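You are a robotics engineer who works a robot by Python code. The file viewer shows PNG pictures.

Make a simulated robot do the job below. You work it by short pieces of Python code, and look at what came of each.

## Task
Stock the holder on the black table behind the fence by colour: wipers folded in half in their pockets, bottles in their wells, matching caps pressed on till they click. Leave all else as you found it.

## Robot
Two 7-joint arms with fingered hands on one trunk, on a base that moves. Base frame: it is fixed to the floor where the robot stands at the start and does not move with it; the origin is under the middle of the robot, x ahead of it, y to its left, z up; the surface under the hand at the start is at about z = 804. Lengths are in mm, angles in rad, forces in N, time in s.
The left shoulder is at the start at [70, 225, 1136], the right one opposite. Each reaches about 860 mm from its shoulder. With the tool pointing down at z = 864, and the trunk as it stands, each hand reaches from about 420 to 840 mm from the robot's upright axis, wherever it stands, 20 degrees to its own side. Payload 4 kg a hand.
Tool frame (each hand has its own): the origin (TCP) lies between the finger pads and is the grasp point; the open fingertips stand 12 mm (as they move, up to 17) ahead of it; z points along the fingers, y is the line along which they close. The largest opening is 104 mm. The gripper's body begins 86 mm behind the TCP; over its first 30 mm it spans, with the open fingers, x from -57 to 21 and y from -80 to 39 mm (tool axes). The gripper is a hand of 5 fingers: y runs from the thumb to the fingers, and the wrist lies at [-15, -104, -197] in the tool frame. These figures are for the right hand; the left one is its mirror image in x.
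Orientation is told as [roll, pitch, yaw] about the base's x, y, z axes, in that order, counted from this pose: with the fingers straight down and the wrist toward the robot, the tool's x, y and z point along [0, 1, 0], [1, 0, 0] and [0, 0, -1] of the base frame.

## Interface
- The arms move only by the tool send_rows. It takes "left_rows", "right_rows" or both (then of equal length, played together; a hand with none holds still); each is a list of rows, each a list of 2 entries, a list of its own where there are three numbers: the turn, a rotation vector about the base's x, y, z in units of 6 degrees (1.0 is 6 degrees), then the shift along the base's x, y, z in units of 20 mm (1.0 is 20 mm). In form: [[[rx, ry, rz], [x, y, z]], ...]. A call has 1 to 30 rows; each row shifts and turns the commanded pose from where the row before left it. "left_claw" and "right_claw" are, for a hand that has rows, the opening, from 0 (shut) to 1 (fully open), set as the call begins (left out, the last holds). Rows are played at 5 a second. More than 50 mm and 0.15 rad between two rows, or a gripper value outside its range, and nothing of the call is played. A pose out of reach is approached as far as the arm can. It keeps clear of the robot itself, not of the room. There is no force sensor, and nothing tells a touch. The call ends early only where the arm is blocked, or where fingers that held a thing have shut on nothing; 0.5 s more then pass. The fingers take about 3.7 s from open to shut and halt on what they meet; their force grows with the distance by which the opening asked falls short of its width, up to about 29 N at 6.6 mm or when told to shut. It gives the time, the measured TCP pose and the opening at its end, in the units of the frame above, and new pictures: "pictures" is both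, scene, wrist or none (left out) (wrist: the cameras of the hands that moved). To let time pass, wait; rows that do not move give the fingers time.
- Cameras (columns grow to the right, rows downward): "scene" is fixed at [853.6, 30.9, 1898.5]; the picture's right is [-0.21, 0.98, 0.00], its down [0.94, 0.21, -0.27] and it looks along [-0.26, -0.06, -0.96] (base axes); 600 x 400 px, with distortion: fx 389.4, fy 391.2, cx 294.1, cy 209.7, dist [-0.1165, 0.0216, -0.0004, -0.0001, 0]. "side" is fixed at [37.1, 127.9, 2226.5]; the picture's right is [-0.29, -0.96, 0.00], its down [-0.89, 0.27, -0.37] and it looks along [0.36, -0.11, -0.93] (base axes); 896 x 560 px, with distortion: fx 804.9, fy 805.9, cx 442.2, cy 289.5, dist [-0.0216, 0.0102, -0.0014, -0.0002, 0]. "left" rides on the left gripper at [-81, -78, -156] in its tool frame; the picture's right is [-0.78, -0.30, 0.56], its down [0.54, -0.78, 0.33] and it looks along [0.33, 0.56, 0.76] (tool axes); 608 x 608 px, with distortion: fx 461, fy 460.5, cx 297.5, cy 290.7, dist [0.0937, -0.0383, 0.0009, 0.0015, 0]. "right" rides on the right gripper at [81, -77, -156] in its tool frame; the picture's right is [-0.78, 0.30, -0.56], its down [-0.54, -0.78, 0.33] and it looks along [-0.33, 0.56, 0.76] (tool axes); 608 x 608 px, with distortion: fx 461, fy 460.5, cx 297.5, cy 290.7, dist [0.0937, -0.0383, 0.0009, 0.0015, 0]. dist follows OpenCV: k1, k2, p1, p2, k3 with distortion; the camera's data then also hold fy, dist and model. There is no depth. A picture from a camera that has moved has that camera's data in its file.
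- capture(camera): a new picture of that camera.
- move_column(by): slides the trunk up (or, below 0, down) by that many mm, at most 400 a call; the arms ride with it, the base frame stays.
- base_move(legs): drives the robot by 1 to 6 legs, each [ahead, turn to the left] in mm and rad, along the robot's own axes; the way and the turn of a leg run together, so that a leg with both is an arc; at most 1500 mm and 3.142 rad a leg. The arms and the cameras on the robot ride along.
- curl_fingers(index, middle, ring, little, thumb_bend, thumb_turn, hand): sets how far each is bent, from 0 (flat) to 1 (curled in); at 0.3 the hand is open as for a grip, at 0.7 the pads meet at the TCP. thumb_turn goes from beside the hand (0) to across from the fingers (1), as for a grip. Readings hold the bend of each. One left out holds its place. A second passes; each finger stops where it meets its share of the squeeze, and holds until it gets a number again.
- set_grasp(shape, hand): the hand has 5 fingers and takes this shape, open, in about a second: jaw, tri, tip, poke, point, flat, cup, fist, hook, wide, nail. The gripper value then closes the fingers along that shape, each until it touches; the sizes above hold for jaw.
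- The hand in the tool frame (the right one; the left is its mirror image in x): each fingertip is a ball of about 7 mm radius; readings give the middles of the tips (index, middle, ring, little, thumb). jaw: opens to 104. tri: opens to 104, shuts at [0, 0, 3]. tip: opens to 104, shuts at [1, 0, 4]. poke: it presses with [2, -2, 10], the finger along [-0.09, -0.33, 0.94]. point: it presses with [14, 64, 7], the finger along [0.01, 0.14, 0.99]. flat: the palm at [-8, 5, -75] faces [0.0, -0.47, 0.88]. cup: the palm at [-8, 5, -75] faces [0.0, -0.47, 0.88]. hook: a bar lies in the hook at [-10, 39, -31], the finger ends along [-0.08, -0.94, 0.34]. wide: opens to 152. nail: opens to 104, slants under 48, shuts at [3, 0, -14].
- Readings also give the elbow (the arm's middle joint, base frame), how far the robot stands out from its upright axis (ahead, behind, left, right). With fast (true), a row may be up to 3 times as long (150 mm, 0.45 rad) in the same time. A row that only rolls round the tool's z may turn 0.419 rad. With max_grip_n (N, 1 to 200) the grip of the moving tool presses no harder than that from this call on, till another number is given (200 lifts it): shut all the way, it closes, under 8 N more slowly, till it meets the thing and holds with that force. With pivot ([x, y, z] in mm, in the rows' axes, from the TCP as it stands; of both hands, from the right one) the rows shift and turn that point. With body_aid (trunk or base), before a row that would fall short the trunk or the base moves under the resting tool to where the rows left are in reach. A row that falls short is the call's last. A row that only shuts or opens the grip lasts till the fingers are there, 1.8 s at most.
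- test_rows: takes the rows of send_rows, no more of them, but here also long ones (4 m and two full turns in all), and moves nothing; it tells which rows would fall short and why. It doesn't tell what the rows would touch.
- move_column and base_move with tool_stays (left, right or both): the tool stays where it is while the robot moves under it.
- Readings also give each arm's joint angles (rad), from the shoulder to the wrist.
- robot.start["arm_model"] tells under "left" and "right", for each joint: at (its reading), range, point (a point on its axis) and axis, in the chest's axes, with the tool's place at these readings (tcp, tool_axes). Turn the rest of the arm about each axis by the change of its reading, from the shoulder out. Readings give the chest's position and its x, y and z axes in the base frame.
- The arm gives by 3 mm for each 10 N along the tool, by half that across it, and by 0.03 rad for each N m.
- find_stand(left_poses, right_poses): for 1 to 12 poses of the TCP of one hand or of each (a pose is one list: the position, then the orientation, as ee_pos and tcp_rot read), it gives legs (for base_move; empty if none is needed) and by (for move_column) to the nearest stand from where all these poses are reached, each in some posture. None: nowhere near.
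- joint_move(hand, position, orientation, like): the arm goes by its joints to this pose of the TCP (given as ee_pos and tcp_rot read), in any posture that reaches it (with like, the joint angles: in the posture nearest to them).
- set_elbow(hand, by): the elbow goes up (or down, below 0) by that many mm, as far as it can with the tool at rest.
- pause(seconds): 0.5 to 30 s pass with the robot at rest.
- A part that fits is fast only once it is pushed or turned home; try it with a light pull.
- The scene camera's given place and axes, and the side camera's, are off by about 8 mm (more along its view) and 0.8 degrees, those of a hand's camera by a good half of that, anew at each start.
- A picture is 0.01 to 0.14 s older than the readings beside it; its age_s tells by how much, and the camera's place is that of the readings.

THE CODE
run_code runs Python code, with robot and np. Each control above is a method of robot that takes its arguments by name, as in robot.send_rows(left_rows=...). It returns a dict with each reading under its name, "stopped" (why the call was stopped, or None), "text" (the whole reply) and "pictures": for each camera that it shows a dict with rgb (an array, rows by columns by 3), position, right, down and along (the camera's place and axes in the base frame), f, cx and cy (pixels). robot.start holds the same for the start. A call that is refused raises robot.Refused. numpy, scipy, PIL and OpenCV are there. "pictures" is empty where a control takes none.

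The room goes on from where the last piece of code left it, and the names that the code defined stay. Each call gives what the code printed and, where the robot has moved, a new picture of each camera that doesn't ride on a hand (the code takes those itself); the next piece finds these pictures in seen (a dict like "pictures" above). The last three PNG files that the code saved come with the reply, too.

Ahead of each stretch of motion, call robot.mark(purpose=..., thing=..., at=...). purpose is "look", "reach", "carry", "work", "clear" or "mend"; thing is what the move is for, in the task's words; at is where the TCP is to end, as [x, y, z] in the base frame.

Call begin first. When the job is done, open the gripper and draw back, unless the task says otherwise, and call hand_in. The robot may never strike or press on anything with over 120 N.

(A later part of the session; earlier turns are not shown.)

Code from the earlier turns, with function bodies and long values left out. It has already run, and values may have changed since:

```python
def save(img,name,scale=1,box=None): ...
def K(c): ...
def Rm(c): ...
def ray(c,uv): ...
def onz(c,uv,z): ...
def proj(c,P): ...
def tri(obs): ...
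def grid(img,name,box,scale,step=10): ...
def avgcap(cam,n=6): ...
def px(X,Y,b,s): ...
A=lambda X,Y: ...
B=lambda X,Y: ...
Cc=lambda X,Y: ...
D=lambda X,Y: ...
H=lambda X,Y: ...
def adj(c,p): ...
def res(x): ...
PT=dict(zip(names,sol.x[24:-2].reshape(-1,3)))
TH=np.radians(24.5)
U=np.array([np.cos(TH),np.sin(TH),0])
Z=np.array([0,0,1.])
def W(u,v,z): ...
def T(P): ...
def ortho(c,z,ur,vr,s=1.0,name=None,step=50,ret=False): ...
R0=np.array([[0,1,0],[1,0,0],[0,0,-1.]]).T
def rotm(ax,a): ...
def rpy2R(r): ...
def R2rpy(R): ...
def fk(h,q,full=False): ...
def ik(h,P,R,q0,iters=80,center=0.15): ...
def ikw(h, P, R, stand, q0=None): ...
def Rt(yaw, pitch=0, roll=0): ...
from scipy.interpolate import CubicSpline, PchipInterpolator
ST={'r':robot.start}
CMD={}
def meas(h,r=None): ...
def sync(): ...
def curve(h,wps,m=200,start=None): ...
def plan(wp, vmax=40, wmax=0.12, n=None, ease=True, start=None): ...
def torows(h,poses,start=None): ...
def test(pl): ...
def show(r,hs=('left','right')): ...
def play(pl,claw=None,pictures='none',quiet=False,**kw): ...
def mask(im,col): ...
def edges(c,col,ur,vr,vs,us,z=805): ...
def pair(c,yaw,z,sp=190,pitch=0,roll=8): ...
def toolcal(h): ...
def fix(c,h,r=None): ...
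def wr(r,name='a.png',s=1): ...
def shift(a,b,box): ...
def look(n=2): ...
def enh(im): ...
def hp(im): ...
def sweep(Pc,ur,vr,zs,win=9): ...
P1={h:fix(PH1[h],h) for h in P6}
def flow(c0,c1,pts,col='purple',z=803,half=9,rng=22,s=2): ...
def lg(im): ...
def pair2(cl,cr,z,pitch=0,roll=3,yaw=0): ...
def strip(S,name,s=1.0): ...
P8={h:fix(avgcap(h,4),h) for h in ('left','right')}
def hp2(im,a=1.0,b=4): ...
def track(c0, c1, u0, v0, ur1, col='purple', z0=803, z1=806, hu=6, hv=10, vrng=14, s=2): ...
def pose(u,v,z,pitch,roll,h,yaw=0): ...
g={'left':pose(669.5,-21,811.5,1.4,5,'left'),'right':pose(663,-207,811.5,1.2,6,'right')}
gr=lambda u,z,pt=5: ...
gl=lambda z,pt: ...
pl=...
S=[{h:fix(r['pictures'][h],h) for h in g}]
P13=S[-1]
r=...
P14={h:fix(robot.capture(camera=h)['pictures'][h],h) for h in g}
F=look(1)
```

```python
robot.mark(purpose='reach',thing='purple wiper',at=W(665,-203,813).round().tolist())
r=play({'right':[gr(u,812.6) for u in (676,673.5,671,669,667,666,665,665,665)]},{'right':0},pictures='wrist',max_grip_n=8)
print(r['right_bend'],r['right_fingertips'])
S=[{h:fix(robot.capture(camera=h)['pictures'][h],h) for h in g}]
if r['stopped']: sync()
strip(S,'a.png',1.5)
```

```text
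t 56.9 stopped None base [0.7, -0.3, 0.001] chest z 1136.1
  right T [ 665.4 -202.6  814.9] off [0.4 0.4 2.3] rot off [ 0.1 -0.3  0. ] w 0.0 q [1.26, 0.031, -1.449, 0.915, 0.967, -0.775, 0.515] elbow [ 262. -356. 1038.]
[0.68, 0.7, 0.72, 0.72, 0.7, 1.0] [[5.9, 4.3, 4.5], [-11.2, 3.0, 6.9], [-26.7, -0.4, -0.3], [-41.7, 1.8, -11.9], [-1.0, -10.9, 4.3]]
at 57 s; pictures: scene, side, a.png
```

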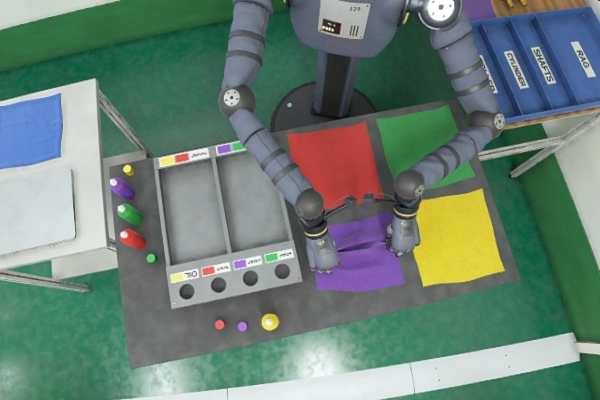

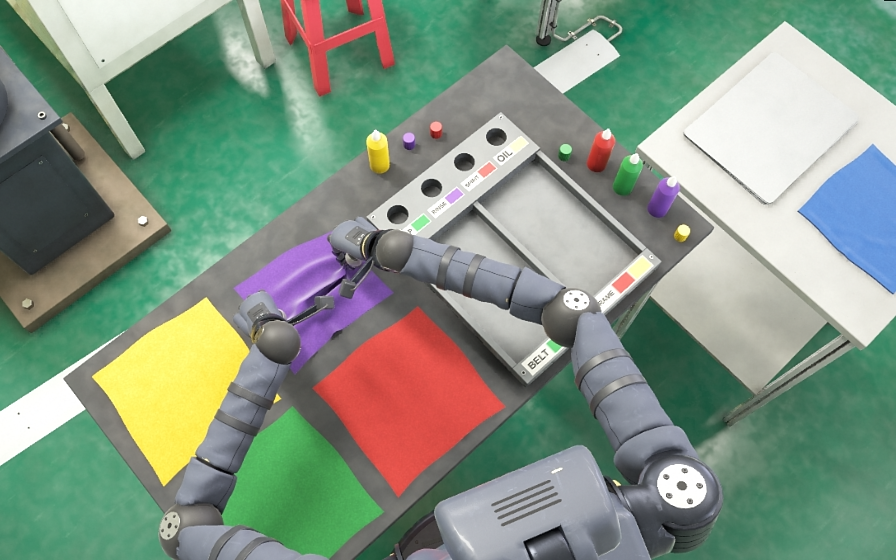

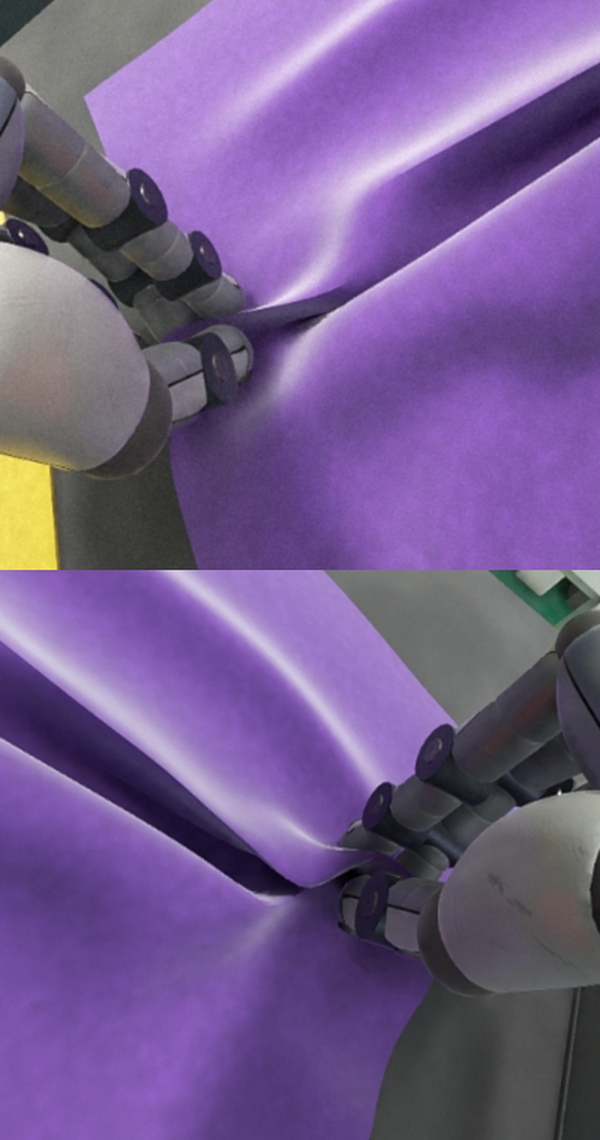

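```python
robot.mark(purpose='work',thing='purple wiper',at=W(663,-203,950).round().tolist())
gg={'left':pose(662,-24,858,3,3,'left',-5),'right':pose(663,-203,858,3,3,'right',5)}
r=play(plan({h:[gg[h]] for h in gg},vmax=12),pictures='wrist',max_grip_n=12)
for h in g: print(r[h+'_bend'],r[h+'_fingertips'])
if r['stopped']: sync()
wr(r)
```

```text
t 58.7 stopped None base [0.7, -0.3, 0.001] chest z 1136.1
  left T [662.1 -24.1 858.1] off [ 0.1 -0.1  0.1] rot off [0.2 0.1 0.2] w 0.0 q [0.86, 0.749, -0.867, 1.775, 0.499, -1.459, 1.101] elbow [427. 287. 981.]
  right T [ 663.2 -202.8  858. ] off [0.2 0.2 0. ] rot off [ 0.1 -0.3  0. ] w 0.0 q [1.326, 0.042, -1.407, 0.958, 1.021, -0.89, 0.496] elbow [ 266. -362. 1059.]
[0.71, 0.71, 0.72, 0.72, 0.65, 1.0] [[-7.2, -1.3, 2.3], [9.9, 0.9, 3.5], [28.1, -0.6, -0.1], [43.1, 1.9, -11.9], [-1.4, -13.3, 3.3]]
[0.69, 0.71, 0.72, 0.72, 0.7, 1.0] [[9.0, 2.0, 4.0], [-11.5, 2.4, 5.0], [-26.7, -0.4, -0.3], [-43.1, 1.3, -11.8], [0.0, -10.8, 4.1]]
at 59 s; pictures: scene, side, a.png
```

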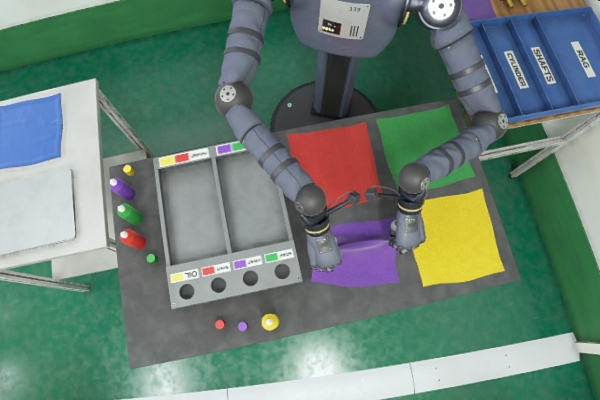

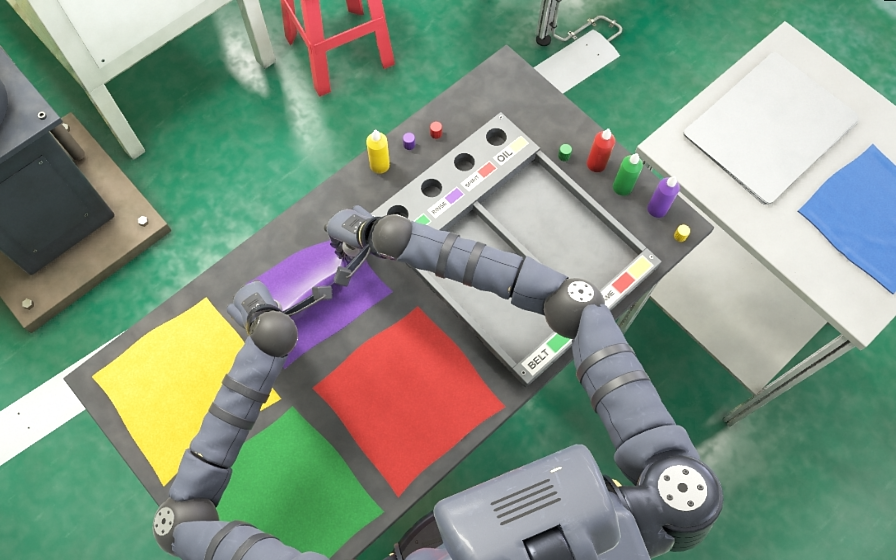

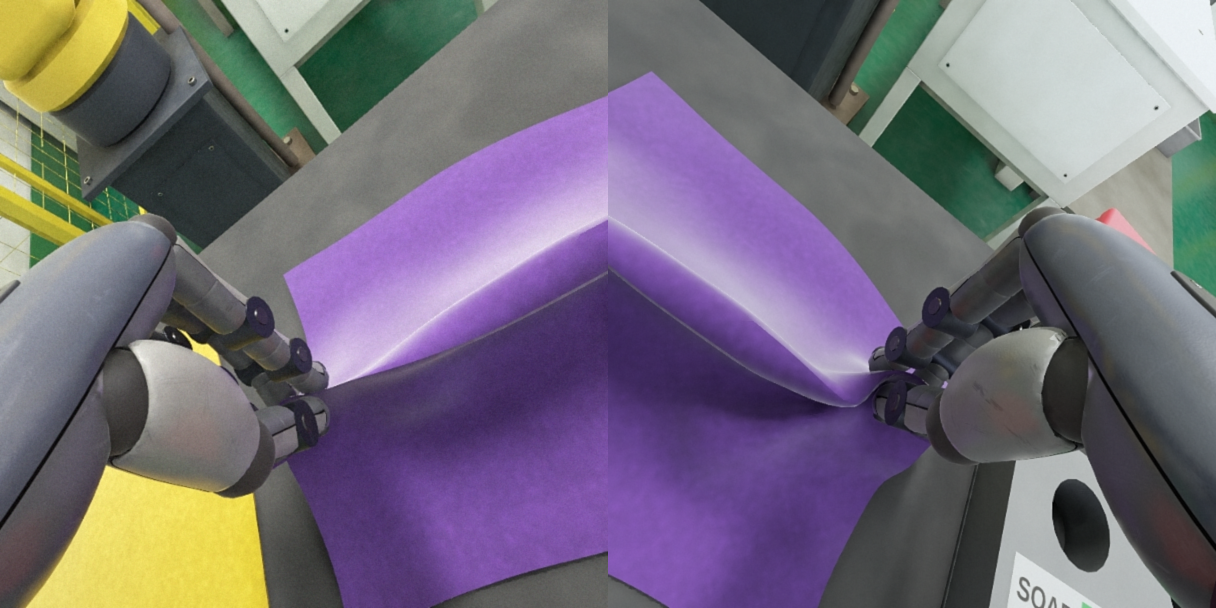

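```python
def duo(c,yaw,z,sp=180,pitch=0,roll=3,toe=5):
    a=np.radians(yaw); l=np.array([-np.sin(a),np.cos(a)])*sp/2; out={}
    for h,s in (('left',1),('right',-1)):
        R=rotm(Z,TH+a)@rotm([0,1,0],-np.radians(pitch))@rotm(Z,-s*np.radians(toe))@rotm([1,0,0],-s*np.radians(roll))@R0
        out[h]=(W(c[0]+s*l[0],c[1]+s*l[1],z),R)
    return out
def scan(cases,hds,zcs,xy=(0,0)):
  for zc in zcs:
    print('chest',zc)
    for k,c in cases.items():
        s=k.ljust(9)
        for hd in hds:
            out=[ikw(h,*c[h],(xy[0],xy[1],TH+np.radians(hd),zc)) for h in c]
            s+=f" {hd}:"+'/'.join((f"{o[2].min():.2f}j{o[2].argmin()+1}" if o[1]<2 else '  --  ') for o in out)
        print(s)
scan({'L0':duo((444,-305),-90,930,pitch=-5),'Lmid':duo((444,-370),-90,880,pitch=-15),'L1':duo((444,-418),-90,835,pitch=-25),'L1up':duo((444,-400),-90,920,pitch=-10),
      'R0':duo((444,-618),-90,930,pitch=10),'R1':duo((444,-505),-90,835,pitch=25)},(-35,-42,-50,-57,-64),(1136,1200))
```

```text
chest 1136
L0        -35:0.74j6/0.43j6 -42:0.73j6/0.44j6 -50:0.72j6/0.35j2 -57:0.74j6/0.23j2 -64:0.68j4/0.11j2
Lmid      -35:0.50j2/0.45j6 -42:0.68j6/0.47j6 -50:0.67j6/0.48j6 -57:0.67j6/0.42j2 -64:0.67j6/0.27j2
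L1        -35:  --  /0.47j6 -42:  --  /0.48j6 -50:0.61j6/0.50j6 -57:0.61j6/0.51j2 -64:0.61j6/0.32j2
L1up      -35:0.45j2/0.44j6 -42:0.68j2/0.46j6 -50:0.69j6/0.47j6 -57:0.68j6/0.43j2 -64:0.68j6/0.28j2
R0        -35:  --  /0.27j6 -42:  --  /0.30j6 -50:  --  /0.37j6 -57:  --  /0.45j6 -64:0.62j4/0.31j2
R1        -35:0.33j2/0.28j6 -42:0.59j2/0.26j6 -50:0.85j2/0.24j6 -57:1.05j2/0.26j6 -64:1.16j4/0.24j2
chest 1200
L0        -35:0.82j6/0.38j6 -42:0.81j6/0.40j6 -50:0.82j6/0.36j2 -57:0.80j4/0.23j2 -64:0.70j4/0.11j2
Lmid      -35:0.47j2/0.41j6 -42:0.70j2/0.42j6 -50:0.75j6/0.44j6 -57:0.76j6/0.42j2 -64:0.78j6/0.26j2
L1        -35:  --  /0.46j6 -42:  --  /0.48j6 -50:0.50j4/0.50j6 -57:0.69j6/0.48j2 -64:0.69j6/0.30j2
L1up      -35:0.43j2/0.40j6 -42:0.67j2/0.42j6 -50:0.77j6/0.43j6 -57:0.77j6/0.44j2 -64:0.78j6/0.28j2
R0        -35:  --  /0.31j6 -42:  --  /0.35j6 -50:  --  /0.43j6 -57:  --  /0.49j2 -64:0.53j4/0.29j2
R1        -35:  --  /0.33j6 -42:0.49j2/0.33j6 -50:0.77j2/0.34j6 -57:0.99j2/0.35j2 -64:1.14j5/0.21j2
at 59 s; pictures: none, as the robot has not moved
```

```python
gg=duo((650,-113.5),0,962,sp=179,pitch=0)
r=play(plan({h:[gg[h]] for h in gg},vmax=22),pictures='wrist')
if r['stopped']: sync()
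PHang={h:fix(robot.capture(camera=h)['pictures'][h],h) for h in g}
save(np.hstack([PHang[h]['rgb'] for h in g]),'a.png')
F=look(1)
save(np.hstack([F['scene']['rgb'][170:320,270:450]]),'b.png',5)
```

```text
t 60.7 stopped None base [0.7, -0.3, 0.001] chest z 1135.8
  left T [649.6 -23.7 961.7] off [-0.4  0.3 -0.3] rot off [ 0.1 -0.1 -0.1] w 0.0 q [1.056, 0.738, -0.794, 1.822, 0.689, -1.702, 1.038] elbow [ 452.  274. 1023.]
  right T [ 650.3 -202.4  962.4] off [0.3 0.6 0.4] rot off [0.1 0.  0.3] w 0.0 q [1.497, 0.059, -1.344, 1.019, 1.161, -1.112, 0.473] elbow [ 271. -371. 1116.]
at 62 s; pictures: scene, side, a.png, b.png
```

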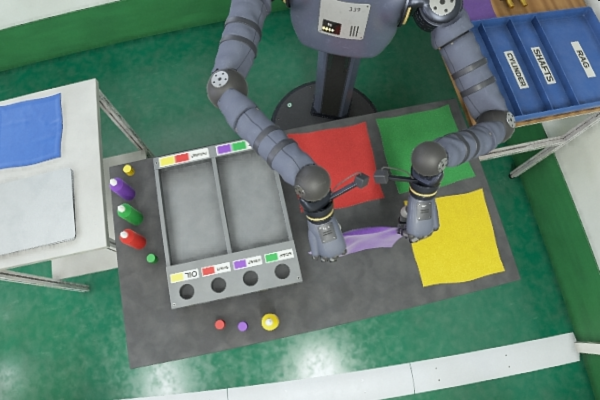

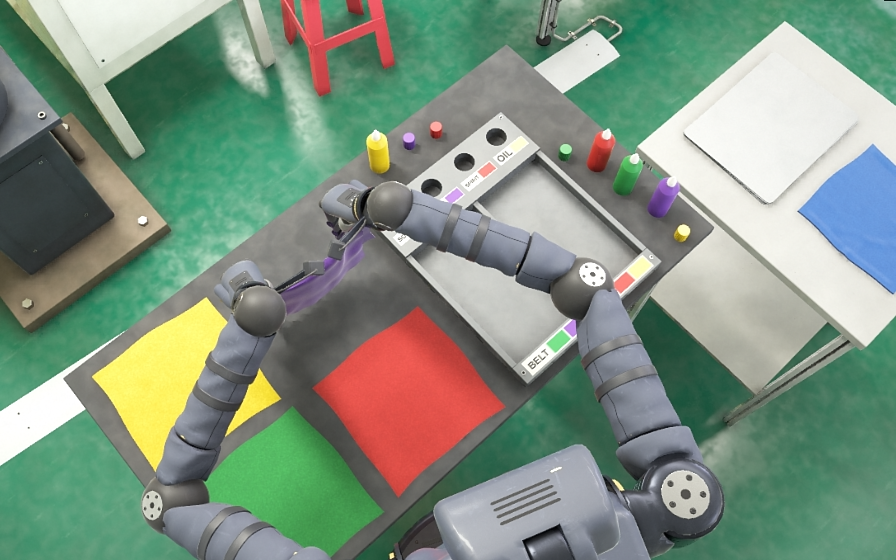

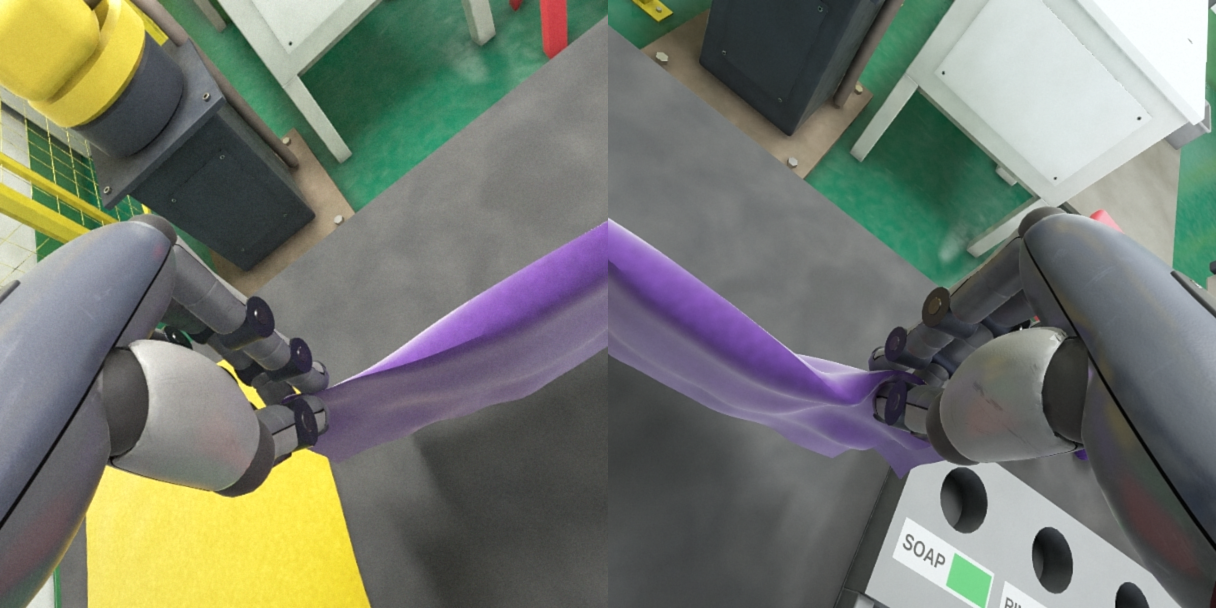

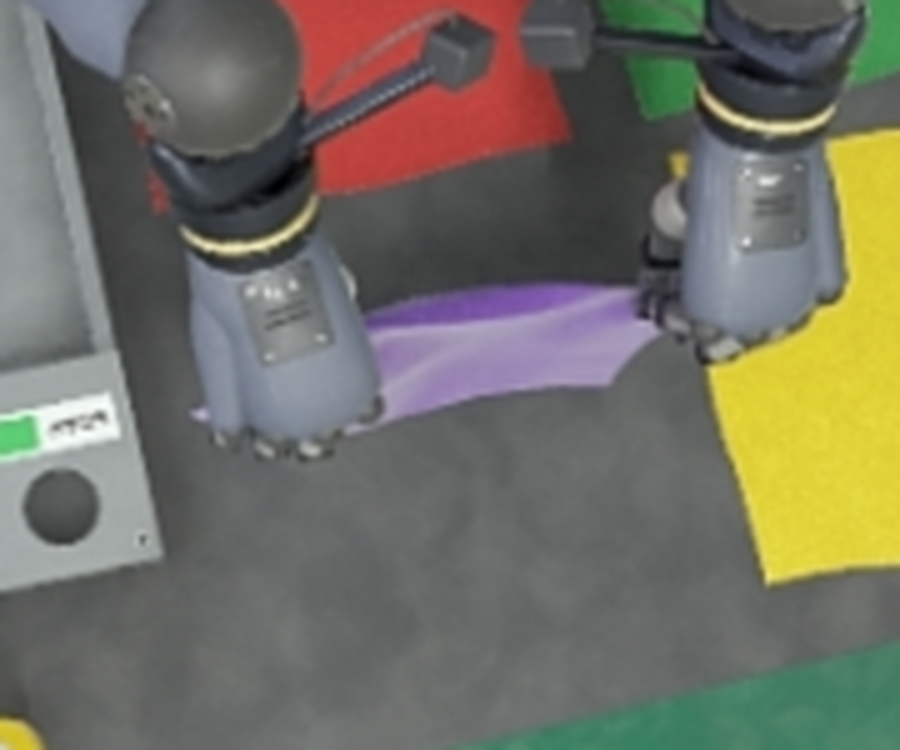

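```python
def onu(c,uv,u):
    o,d=ray(c,uv); return T(o+d*(u-o@U)/(d@U))
for u in (640,648,655):
    print(u,onu(PHang['left'],(338,462),u).round(),onu(PHang['left'],(535,395),u).round(),onu(PHang['right'],(294,478),u).round(),onu(PHang['right'],(222,458),u).round(),onu(F['scene'],px(612,385,(270,170),5),u).round())
robot.mark(purpose='carry',thing='purple wiper',at=W(354,-416,835).round().tolist())
def drive(legs,**kw):
    r=robot.base_move(legs=legs,**kw); ST['r']=r; sync(); show(r)
    if r['stopped']: print(r['text'])
    return r
r=drive([[0,-0.48]])
PH={h:fix(robot.capture(camera=h)['pictures'][h],h) for h in g}
save(np.hstack([PH[h]['rgb'] for h in g]),'a.png')
```

```text
640 [640.   8. 876.] [640. -97. 780.] [ 640. -254.  889.] [ 640. -225.  848.] [640.  47. 601.]
648 [648.  19. 850.] [648. -98. 743.] [ 648. -266.  864.] [ 648. -234.  818.] [648.  28. 669.]
655 [655.  28. 827.] [655. -99. 711.] [ 655. -277.  842.] [ 655. -243.  792.] [655.  11. 729.]
t 63.9 stopped None base [-1.5, 0.1, -0.484] chest z 1135.8
  left T [ 565.3 -322.5  961.8] off [0. 0. 0.] rot off [0. 0. 0.] w 0.0 q [1.058, 0.735, -0.796, 1.819, 0.688, -1.703, 1.038] elbow [ 527.   32. 1023.]
  right T [ 482.4 -480.4  961.5] off [0. 0. 0.] rot off [0. 0. 0.] w 0.0 q [1.496, 0.061, -1.346, 1.023, 1.154, -1.114, 0.485] elbow [  68. -454. 1116.]
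at 64 s; pictures: scene, side, a.png
```

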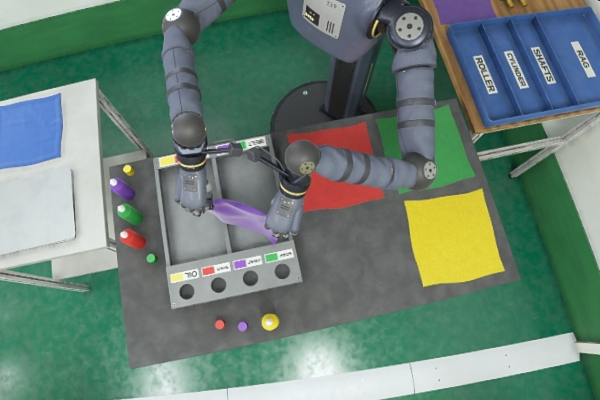

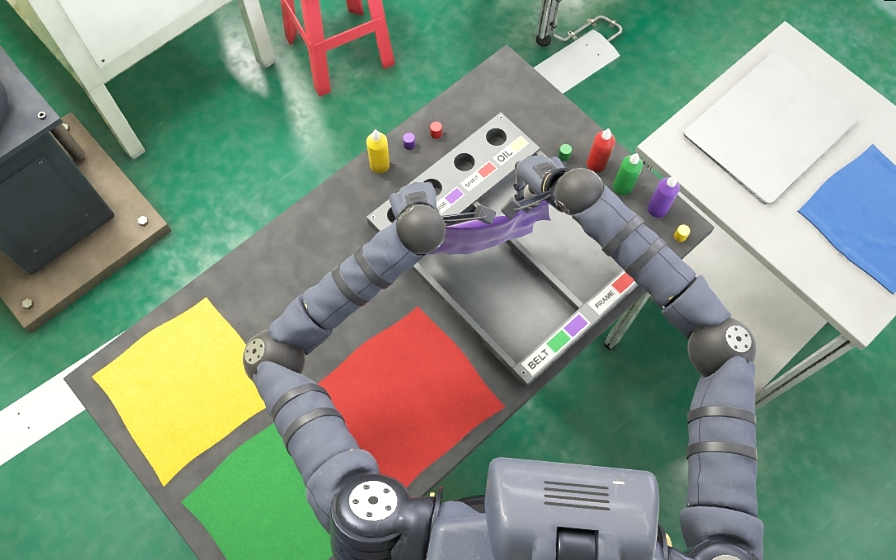

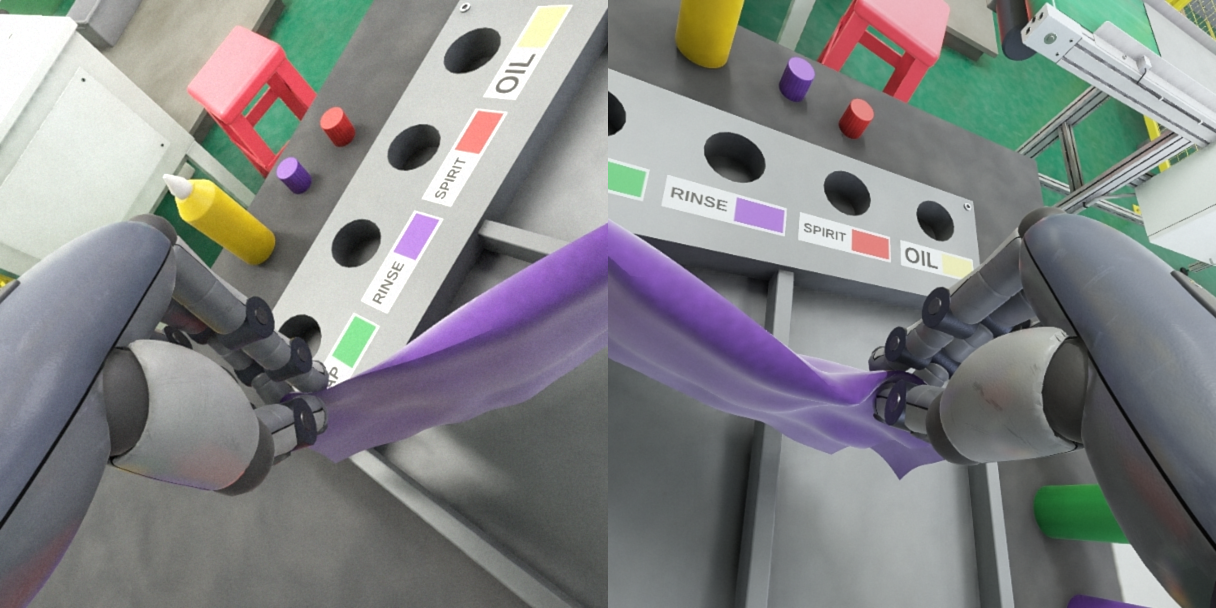

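```python
CALP=[{h:robot.capture(camera=h)['pictures'][h] for h in g}]
for h,pts in (('left',{'wOIL':(472,51),'wSPI':(414,146),'wRIN':(356,243),'sFO':(465,7)}),('right',{'wRIN':(126,156),'wSPI':(239,193),'wOIL':(327,220),'sFO':(359,206)})):
    for k,uv in pts.items(): print(h,k,(T(onz(PH[h],uv,836))-T(PT[k])).round(1))
F=look(2)
grid(F['side']['rgb'],'a.png',(400,170,600,290),6,10)
grid(F['scene']['rgb'],'b.png',(170,170,310,260),8,10)
P,res_=tri([(F['side'],(549,220)),(PH['right'],(292,478))]); print(T(P).round(),res_)
```

```text
left wOIL [-1.8  2.4  0.2]
left wSPI [-2.2  0.4  0.1]
left wRIN [-2.8  0.4 -0. ]
left sFO [-0.4  2.2  0. ]
right wRIN [ 0.3 -0.6 -0. ]
right wSPI [-0.7 -1.   0.1]
right wOIL [ 0.3 -1.1  0.2]
right sFO [ 0.7 -0.9  0. ]
[ 449. -519.  888.] [1.3041510224199153, 1.3041510224199757]
at 64 s; pictures: a.png, b.png
```

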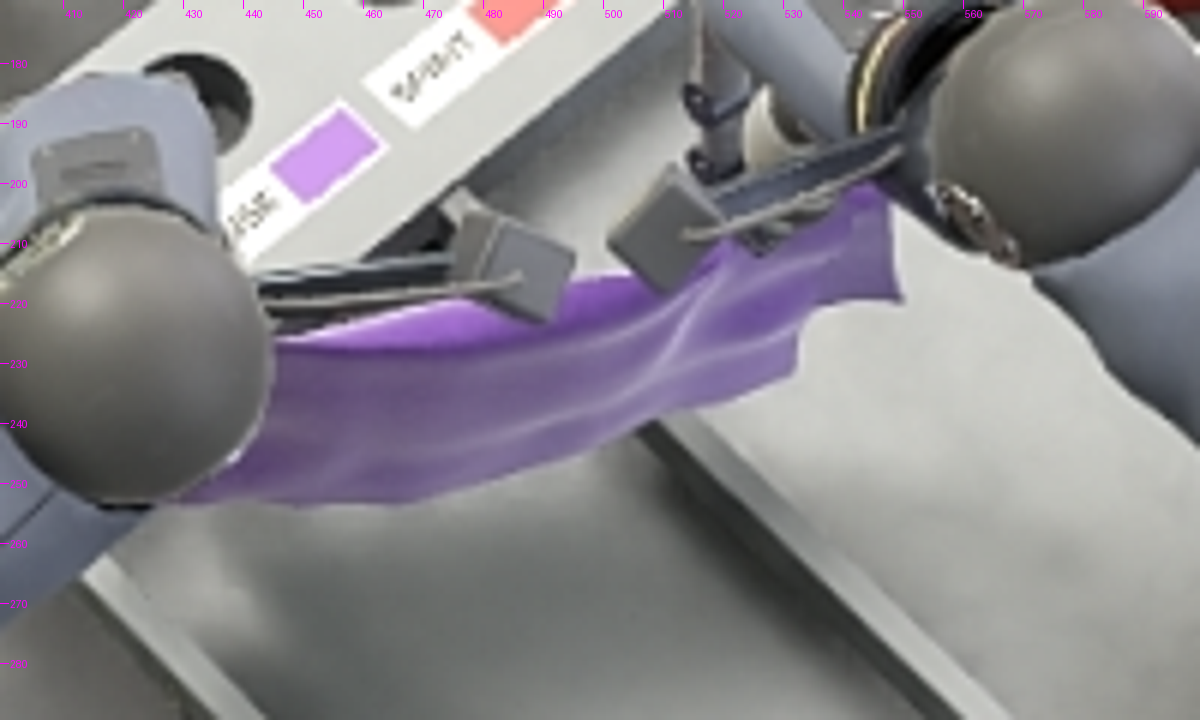

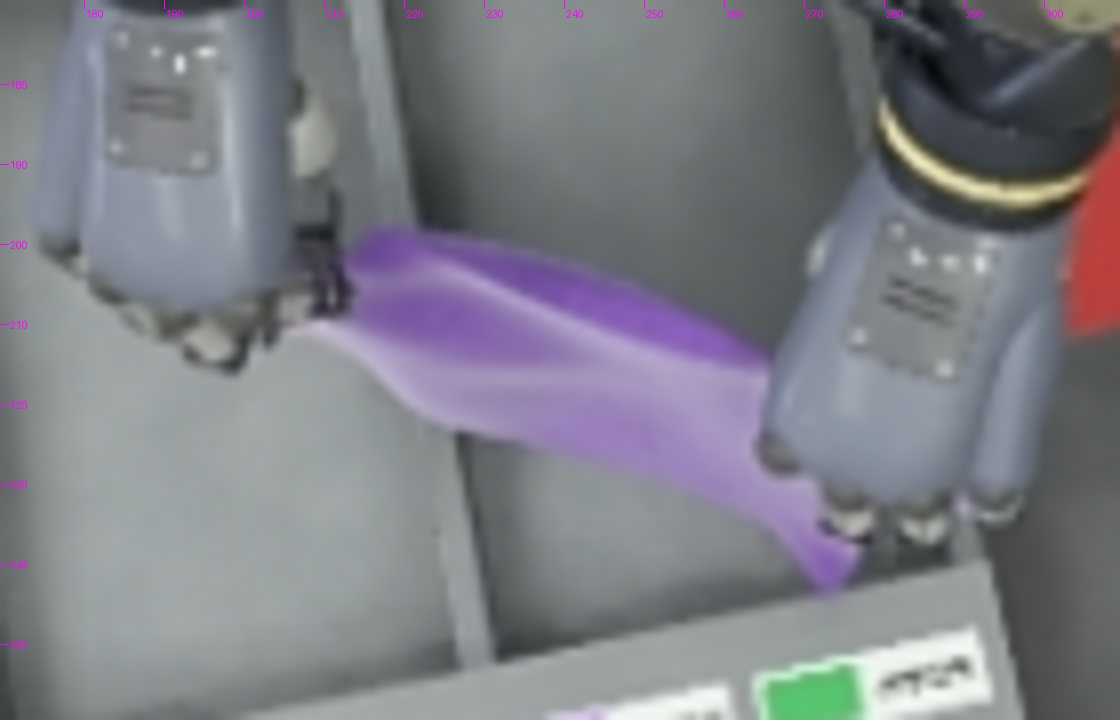

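```python
def duo_path(keys,vmax=35,wmax=0.11,n=None,ease=True,**kw):
    # keys: (u,v,yaw,z,pitch); the pair moves as one body
    Kk=np.array(keys,float); d=np.diff(Kk,axis=0)
    seg=np.maximum((np.linalg.norm(d[:,[0,1,3]],axis=1)+np.abs(np.radians(d[:,2]))*60)/vmax,np.radians(np.hypot(d[:,2],d[:,4]))/wmax)+1e-6
    s=np.r_[0,np.cumsum(seg)]; N=n or int(np.ceil(s[-1]+2)); w=np.ones(N)
    if ease and N>=4: w[0]=0.4; w[-1]=0.3; w[-2]=0.7
    if ease and N>=8: w[0]=0.3; w[1]=0.7
    q=PchipInterpolator(s,Kk)(np.cumsum(w)/w.sum()*s[-1])
    ps=[duo((a[0],a[1]),a[2],a[3],pitch=a[4],**kw) for a in q]
    return {h:[p[h] for p in ps] for h in ('left','right')}
def now_duo():
    l,r_=T(CMD['left'][0]),T(CMD['right'][0]); c=(l+r_)/2; d=l-r_
    return c[0],c[1],np.degrees(np.arctan2(-d[0],d[1])),c[2]
k0=now_duo(); print(k0)
pl=duo_path([(*k0,0),(490,-325,-62,960,0),(449,-272,-90,945,0)],sp=179)
pl2=duo_path([(449,-272,-90,945,0),(449,-300,-90,917,-3),(449,-340,-90,900,-10),(449,-380,-90,872,-18),(449,-403,-90,850,-23),(449,-417,-90,836,-25)],vmax=14,sp=179)
print(len(pl['left']),len(pl2['left']))
t=test({h:pl[h]+pl2[h] for h in pl}) if len(pl['left'])+len(pl2['left'])<=30 else test(pl)
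if 'every row is in reach' in t['text']:
    r=play(pl,pictures='wrist'); wr(r)
```

```text
(np.float64(523.8462567889926), np.float64(-401.42972516763234), np.float64(-27.68161187125566), np.float64(961.65))
12 16
every row is in reach
left fingertips at the last pose, as now bent (base frame): [[654.0, -158.0, 835.0], [671.0, -152.0, 831.0], [689.0, -147.0, 834.0], [706.0, -147.0, 843.0], [657.0, -145.0, 839.0]]
right fingertips at the last pose, as now bent (base frame): [[508.0, -227.0, 833.0], [489.0, -236.0, 830.0], [475.0, -243.0, 834.0], [464.0, -258.0, 843.0], [494.0, -221.0, 837.0]]
t 67.1 stopped None base [-1.5, 0.1, -0.484] chest z 1133.9
  left T [ 538.7 -271.5  945.5] off [0.2 0.5 0.5] rot off [-0.1 -0.1  0.1] w 0.0 q [0.908, 0.967, -0.644, 1.784, 1.414, -1.34, -0.133] elbow [ 531.  115. 1025.]
  right T [ 358.7 -271.9  945.2] off [-0.8  0.1  0.2] rot off [-0.1 -0.3  0.3] w 0.0 q [1.653, -0.155, -1.614, 1.677, 1.152, -1.943, 2.339] elbow [ 119. -404. 1160.]
at 67 s; pictures: scene, side, a.png
```

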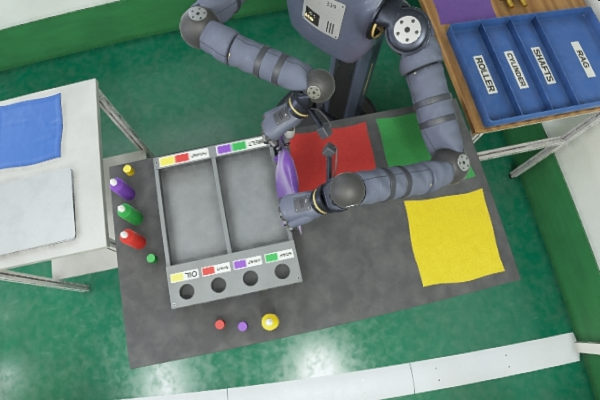

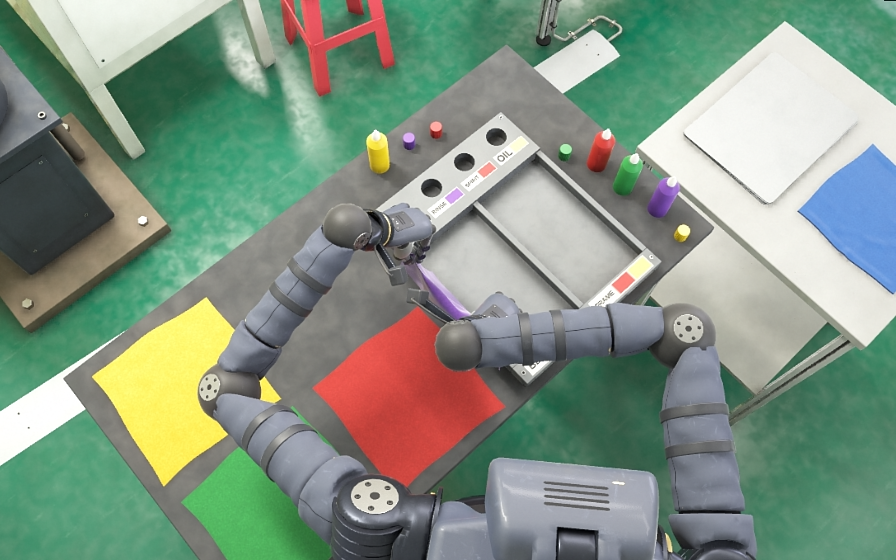

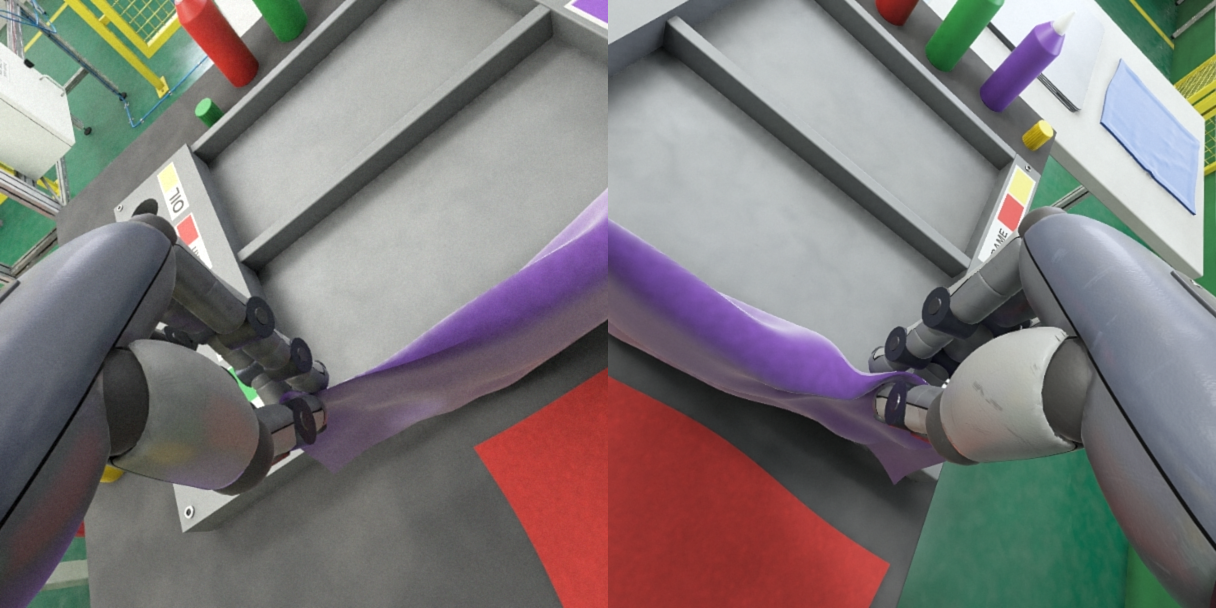

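```python
CALP.append(r['pictures'])
r=play(pl2,pictures='wrist')
if r['stopped']: sync()
PH={h:fix(robot.capture(camera=h)['pictures'][h],h) for h in g}
save(np.hstack([PH[h]['rgb'] for h in g]),'a.png')
F=look(1)
def pocketview(F,name='b.png',vr=(-490,-250),z=812): save(np.hstack([ortho(F[c],z,(270,620),vr,2.2) for c in F]),name)
pocketview(F)
```

```text
t 70.9 stopped None base [-1.5, 0.1, -0.484] chest z 1136.5
  left T [ 538.8 -417.4  836.6] off [ 0.3 -0.4  0.6] rot off [-0.3 -0.1  0.1] w 0.0 q [1.237, 0.272, -0.981, 0.766, 1.143, -1.484, -0.339] elbow [ 467. -115. 1042.]
  right T [ 358.8 -417.4  835.7] off [-0.7 -0.4 -0.3] rot off [ 0.2 -0.1  0.1] w 0.0 q [1.401, 0.218, -1.578, 1.417, 1.19, -1.47, 1.836] elbow [  22. -479. 1081.]
at 71 s; pictures: scene, side, a.png, b.png
```

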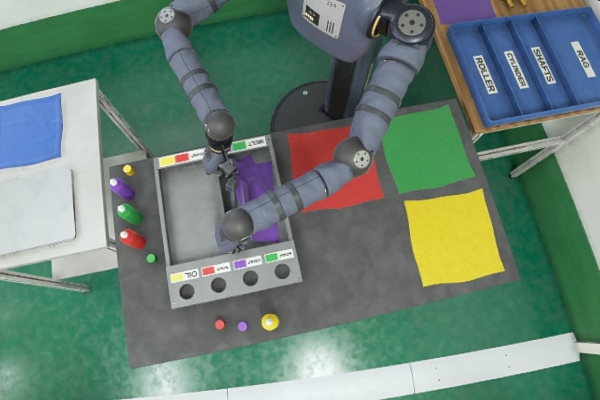

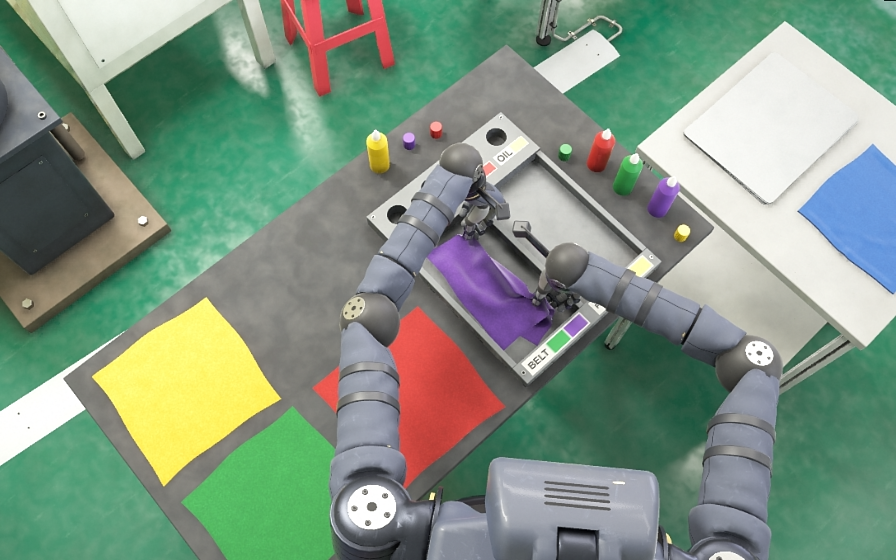

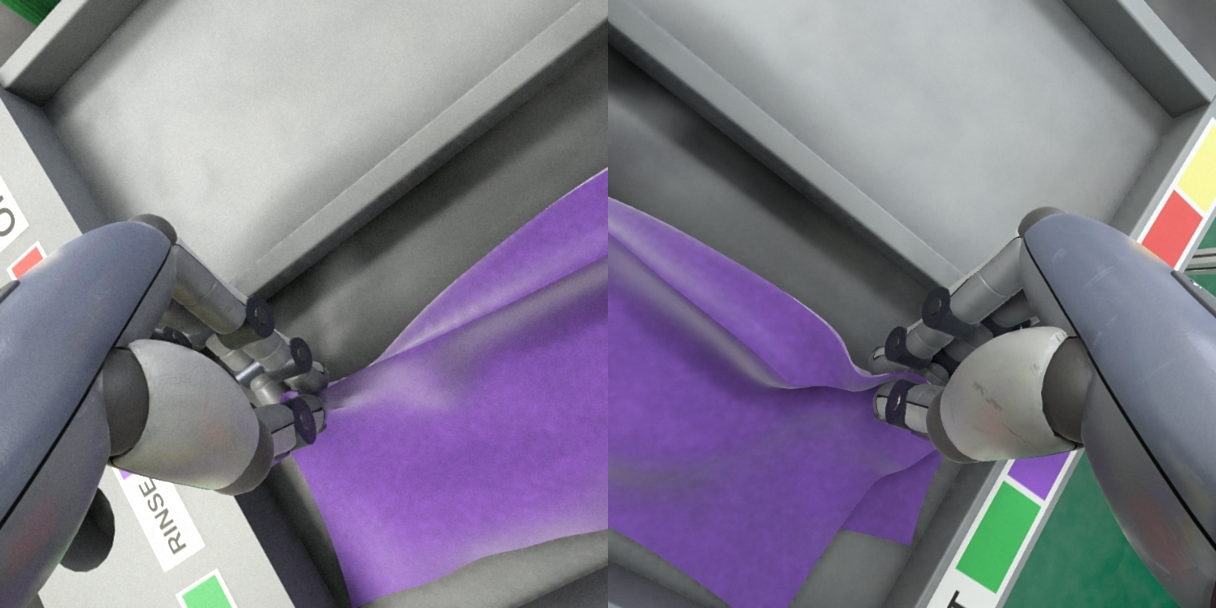

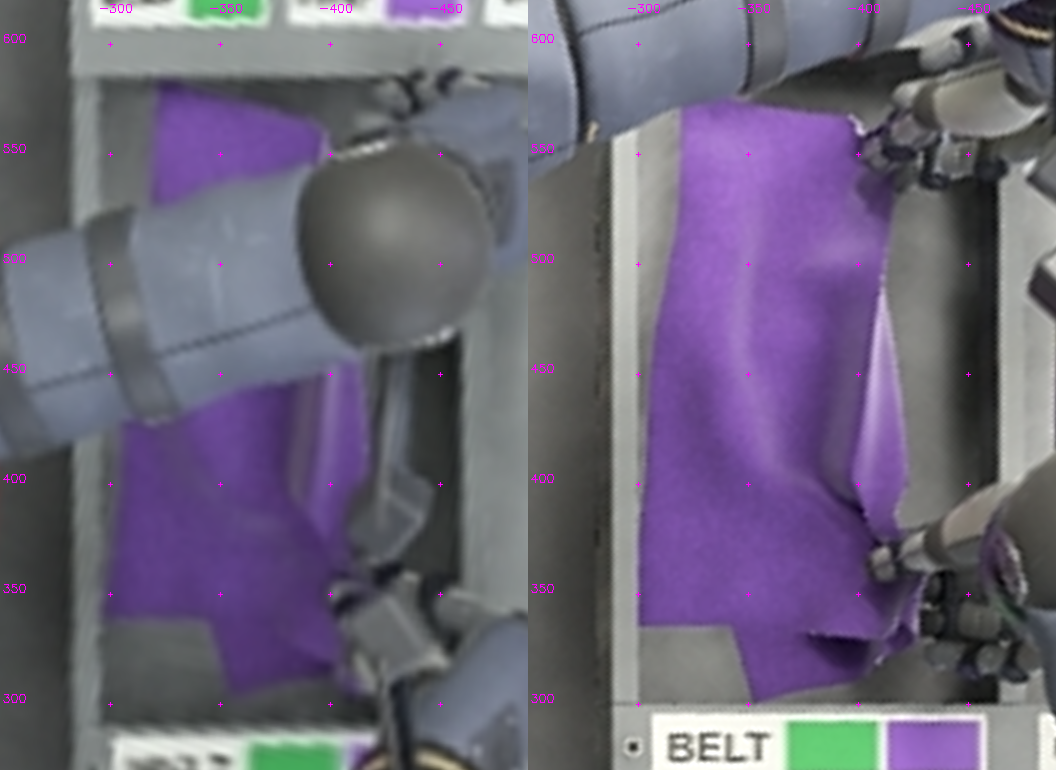

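```python
robot.mark(purpose='clear',thing='purple wiper',at=W(359,-425,890).round().tolist())
ks=[(449,-417,-90,837,-25),(449,-417,-90,838,-25),(449,-417,-90,840,-25),(449,-418,-90,843,-25),(449,-421,-90,850,-24),(449,-425,-90,862,-21),(449,-428,-90,878,-16),(449,-428,-90,893,-10),(449,-425,-90,902,-5),(449,-423,-90,905,-2)]
ps=[duo(a[:2],a[2],a[3],pitch=a[4],sp=179) for a in ks]
r=play({h:[p[h] for p in ps] for h in g},{'left':0.43,'right':0.6},pictures='wrist')
if r['stopped']: sync()
PH={h:fix(robot.capture(camera=h)['pictures'][h],h) for h in g}
save(np.hstack([PH[h]['rgb'] for h in g]),'a.png')
F=look(2); pocketview(F); pocketview(PH,'c.png')
```

```text
t 73.7 stopped None base [-1.5, 0.1, -0.484] chest z 1135.0
  left T [ 539.1 -423.3  905.2] off [ 0.6 -0.3  0.2] rot off [ 0.2 -0.1 -0.1] w 45.0 q [1.127, 0.522, -0.84, 1.25, 1.22, -1.299, -0.234] elbow [ 506.  -37. 1021.]
  right T [ 359.1 -423.1  905.2] off [-0.4 -0.1  0.2] rot off [ 0.3 -0.1 -0. ] w 62.7 q [1.592, 0.134, -1.684, 1.581, 1.021, -1.684, 2.04] elbow [  49. -469. 1139.]
at 74 s; pictures: scene, side, a.png, b.png, c.png
```

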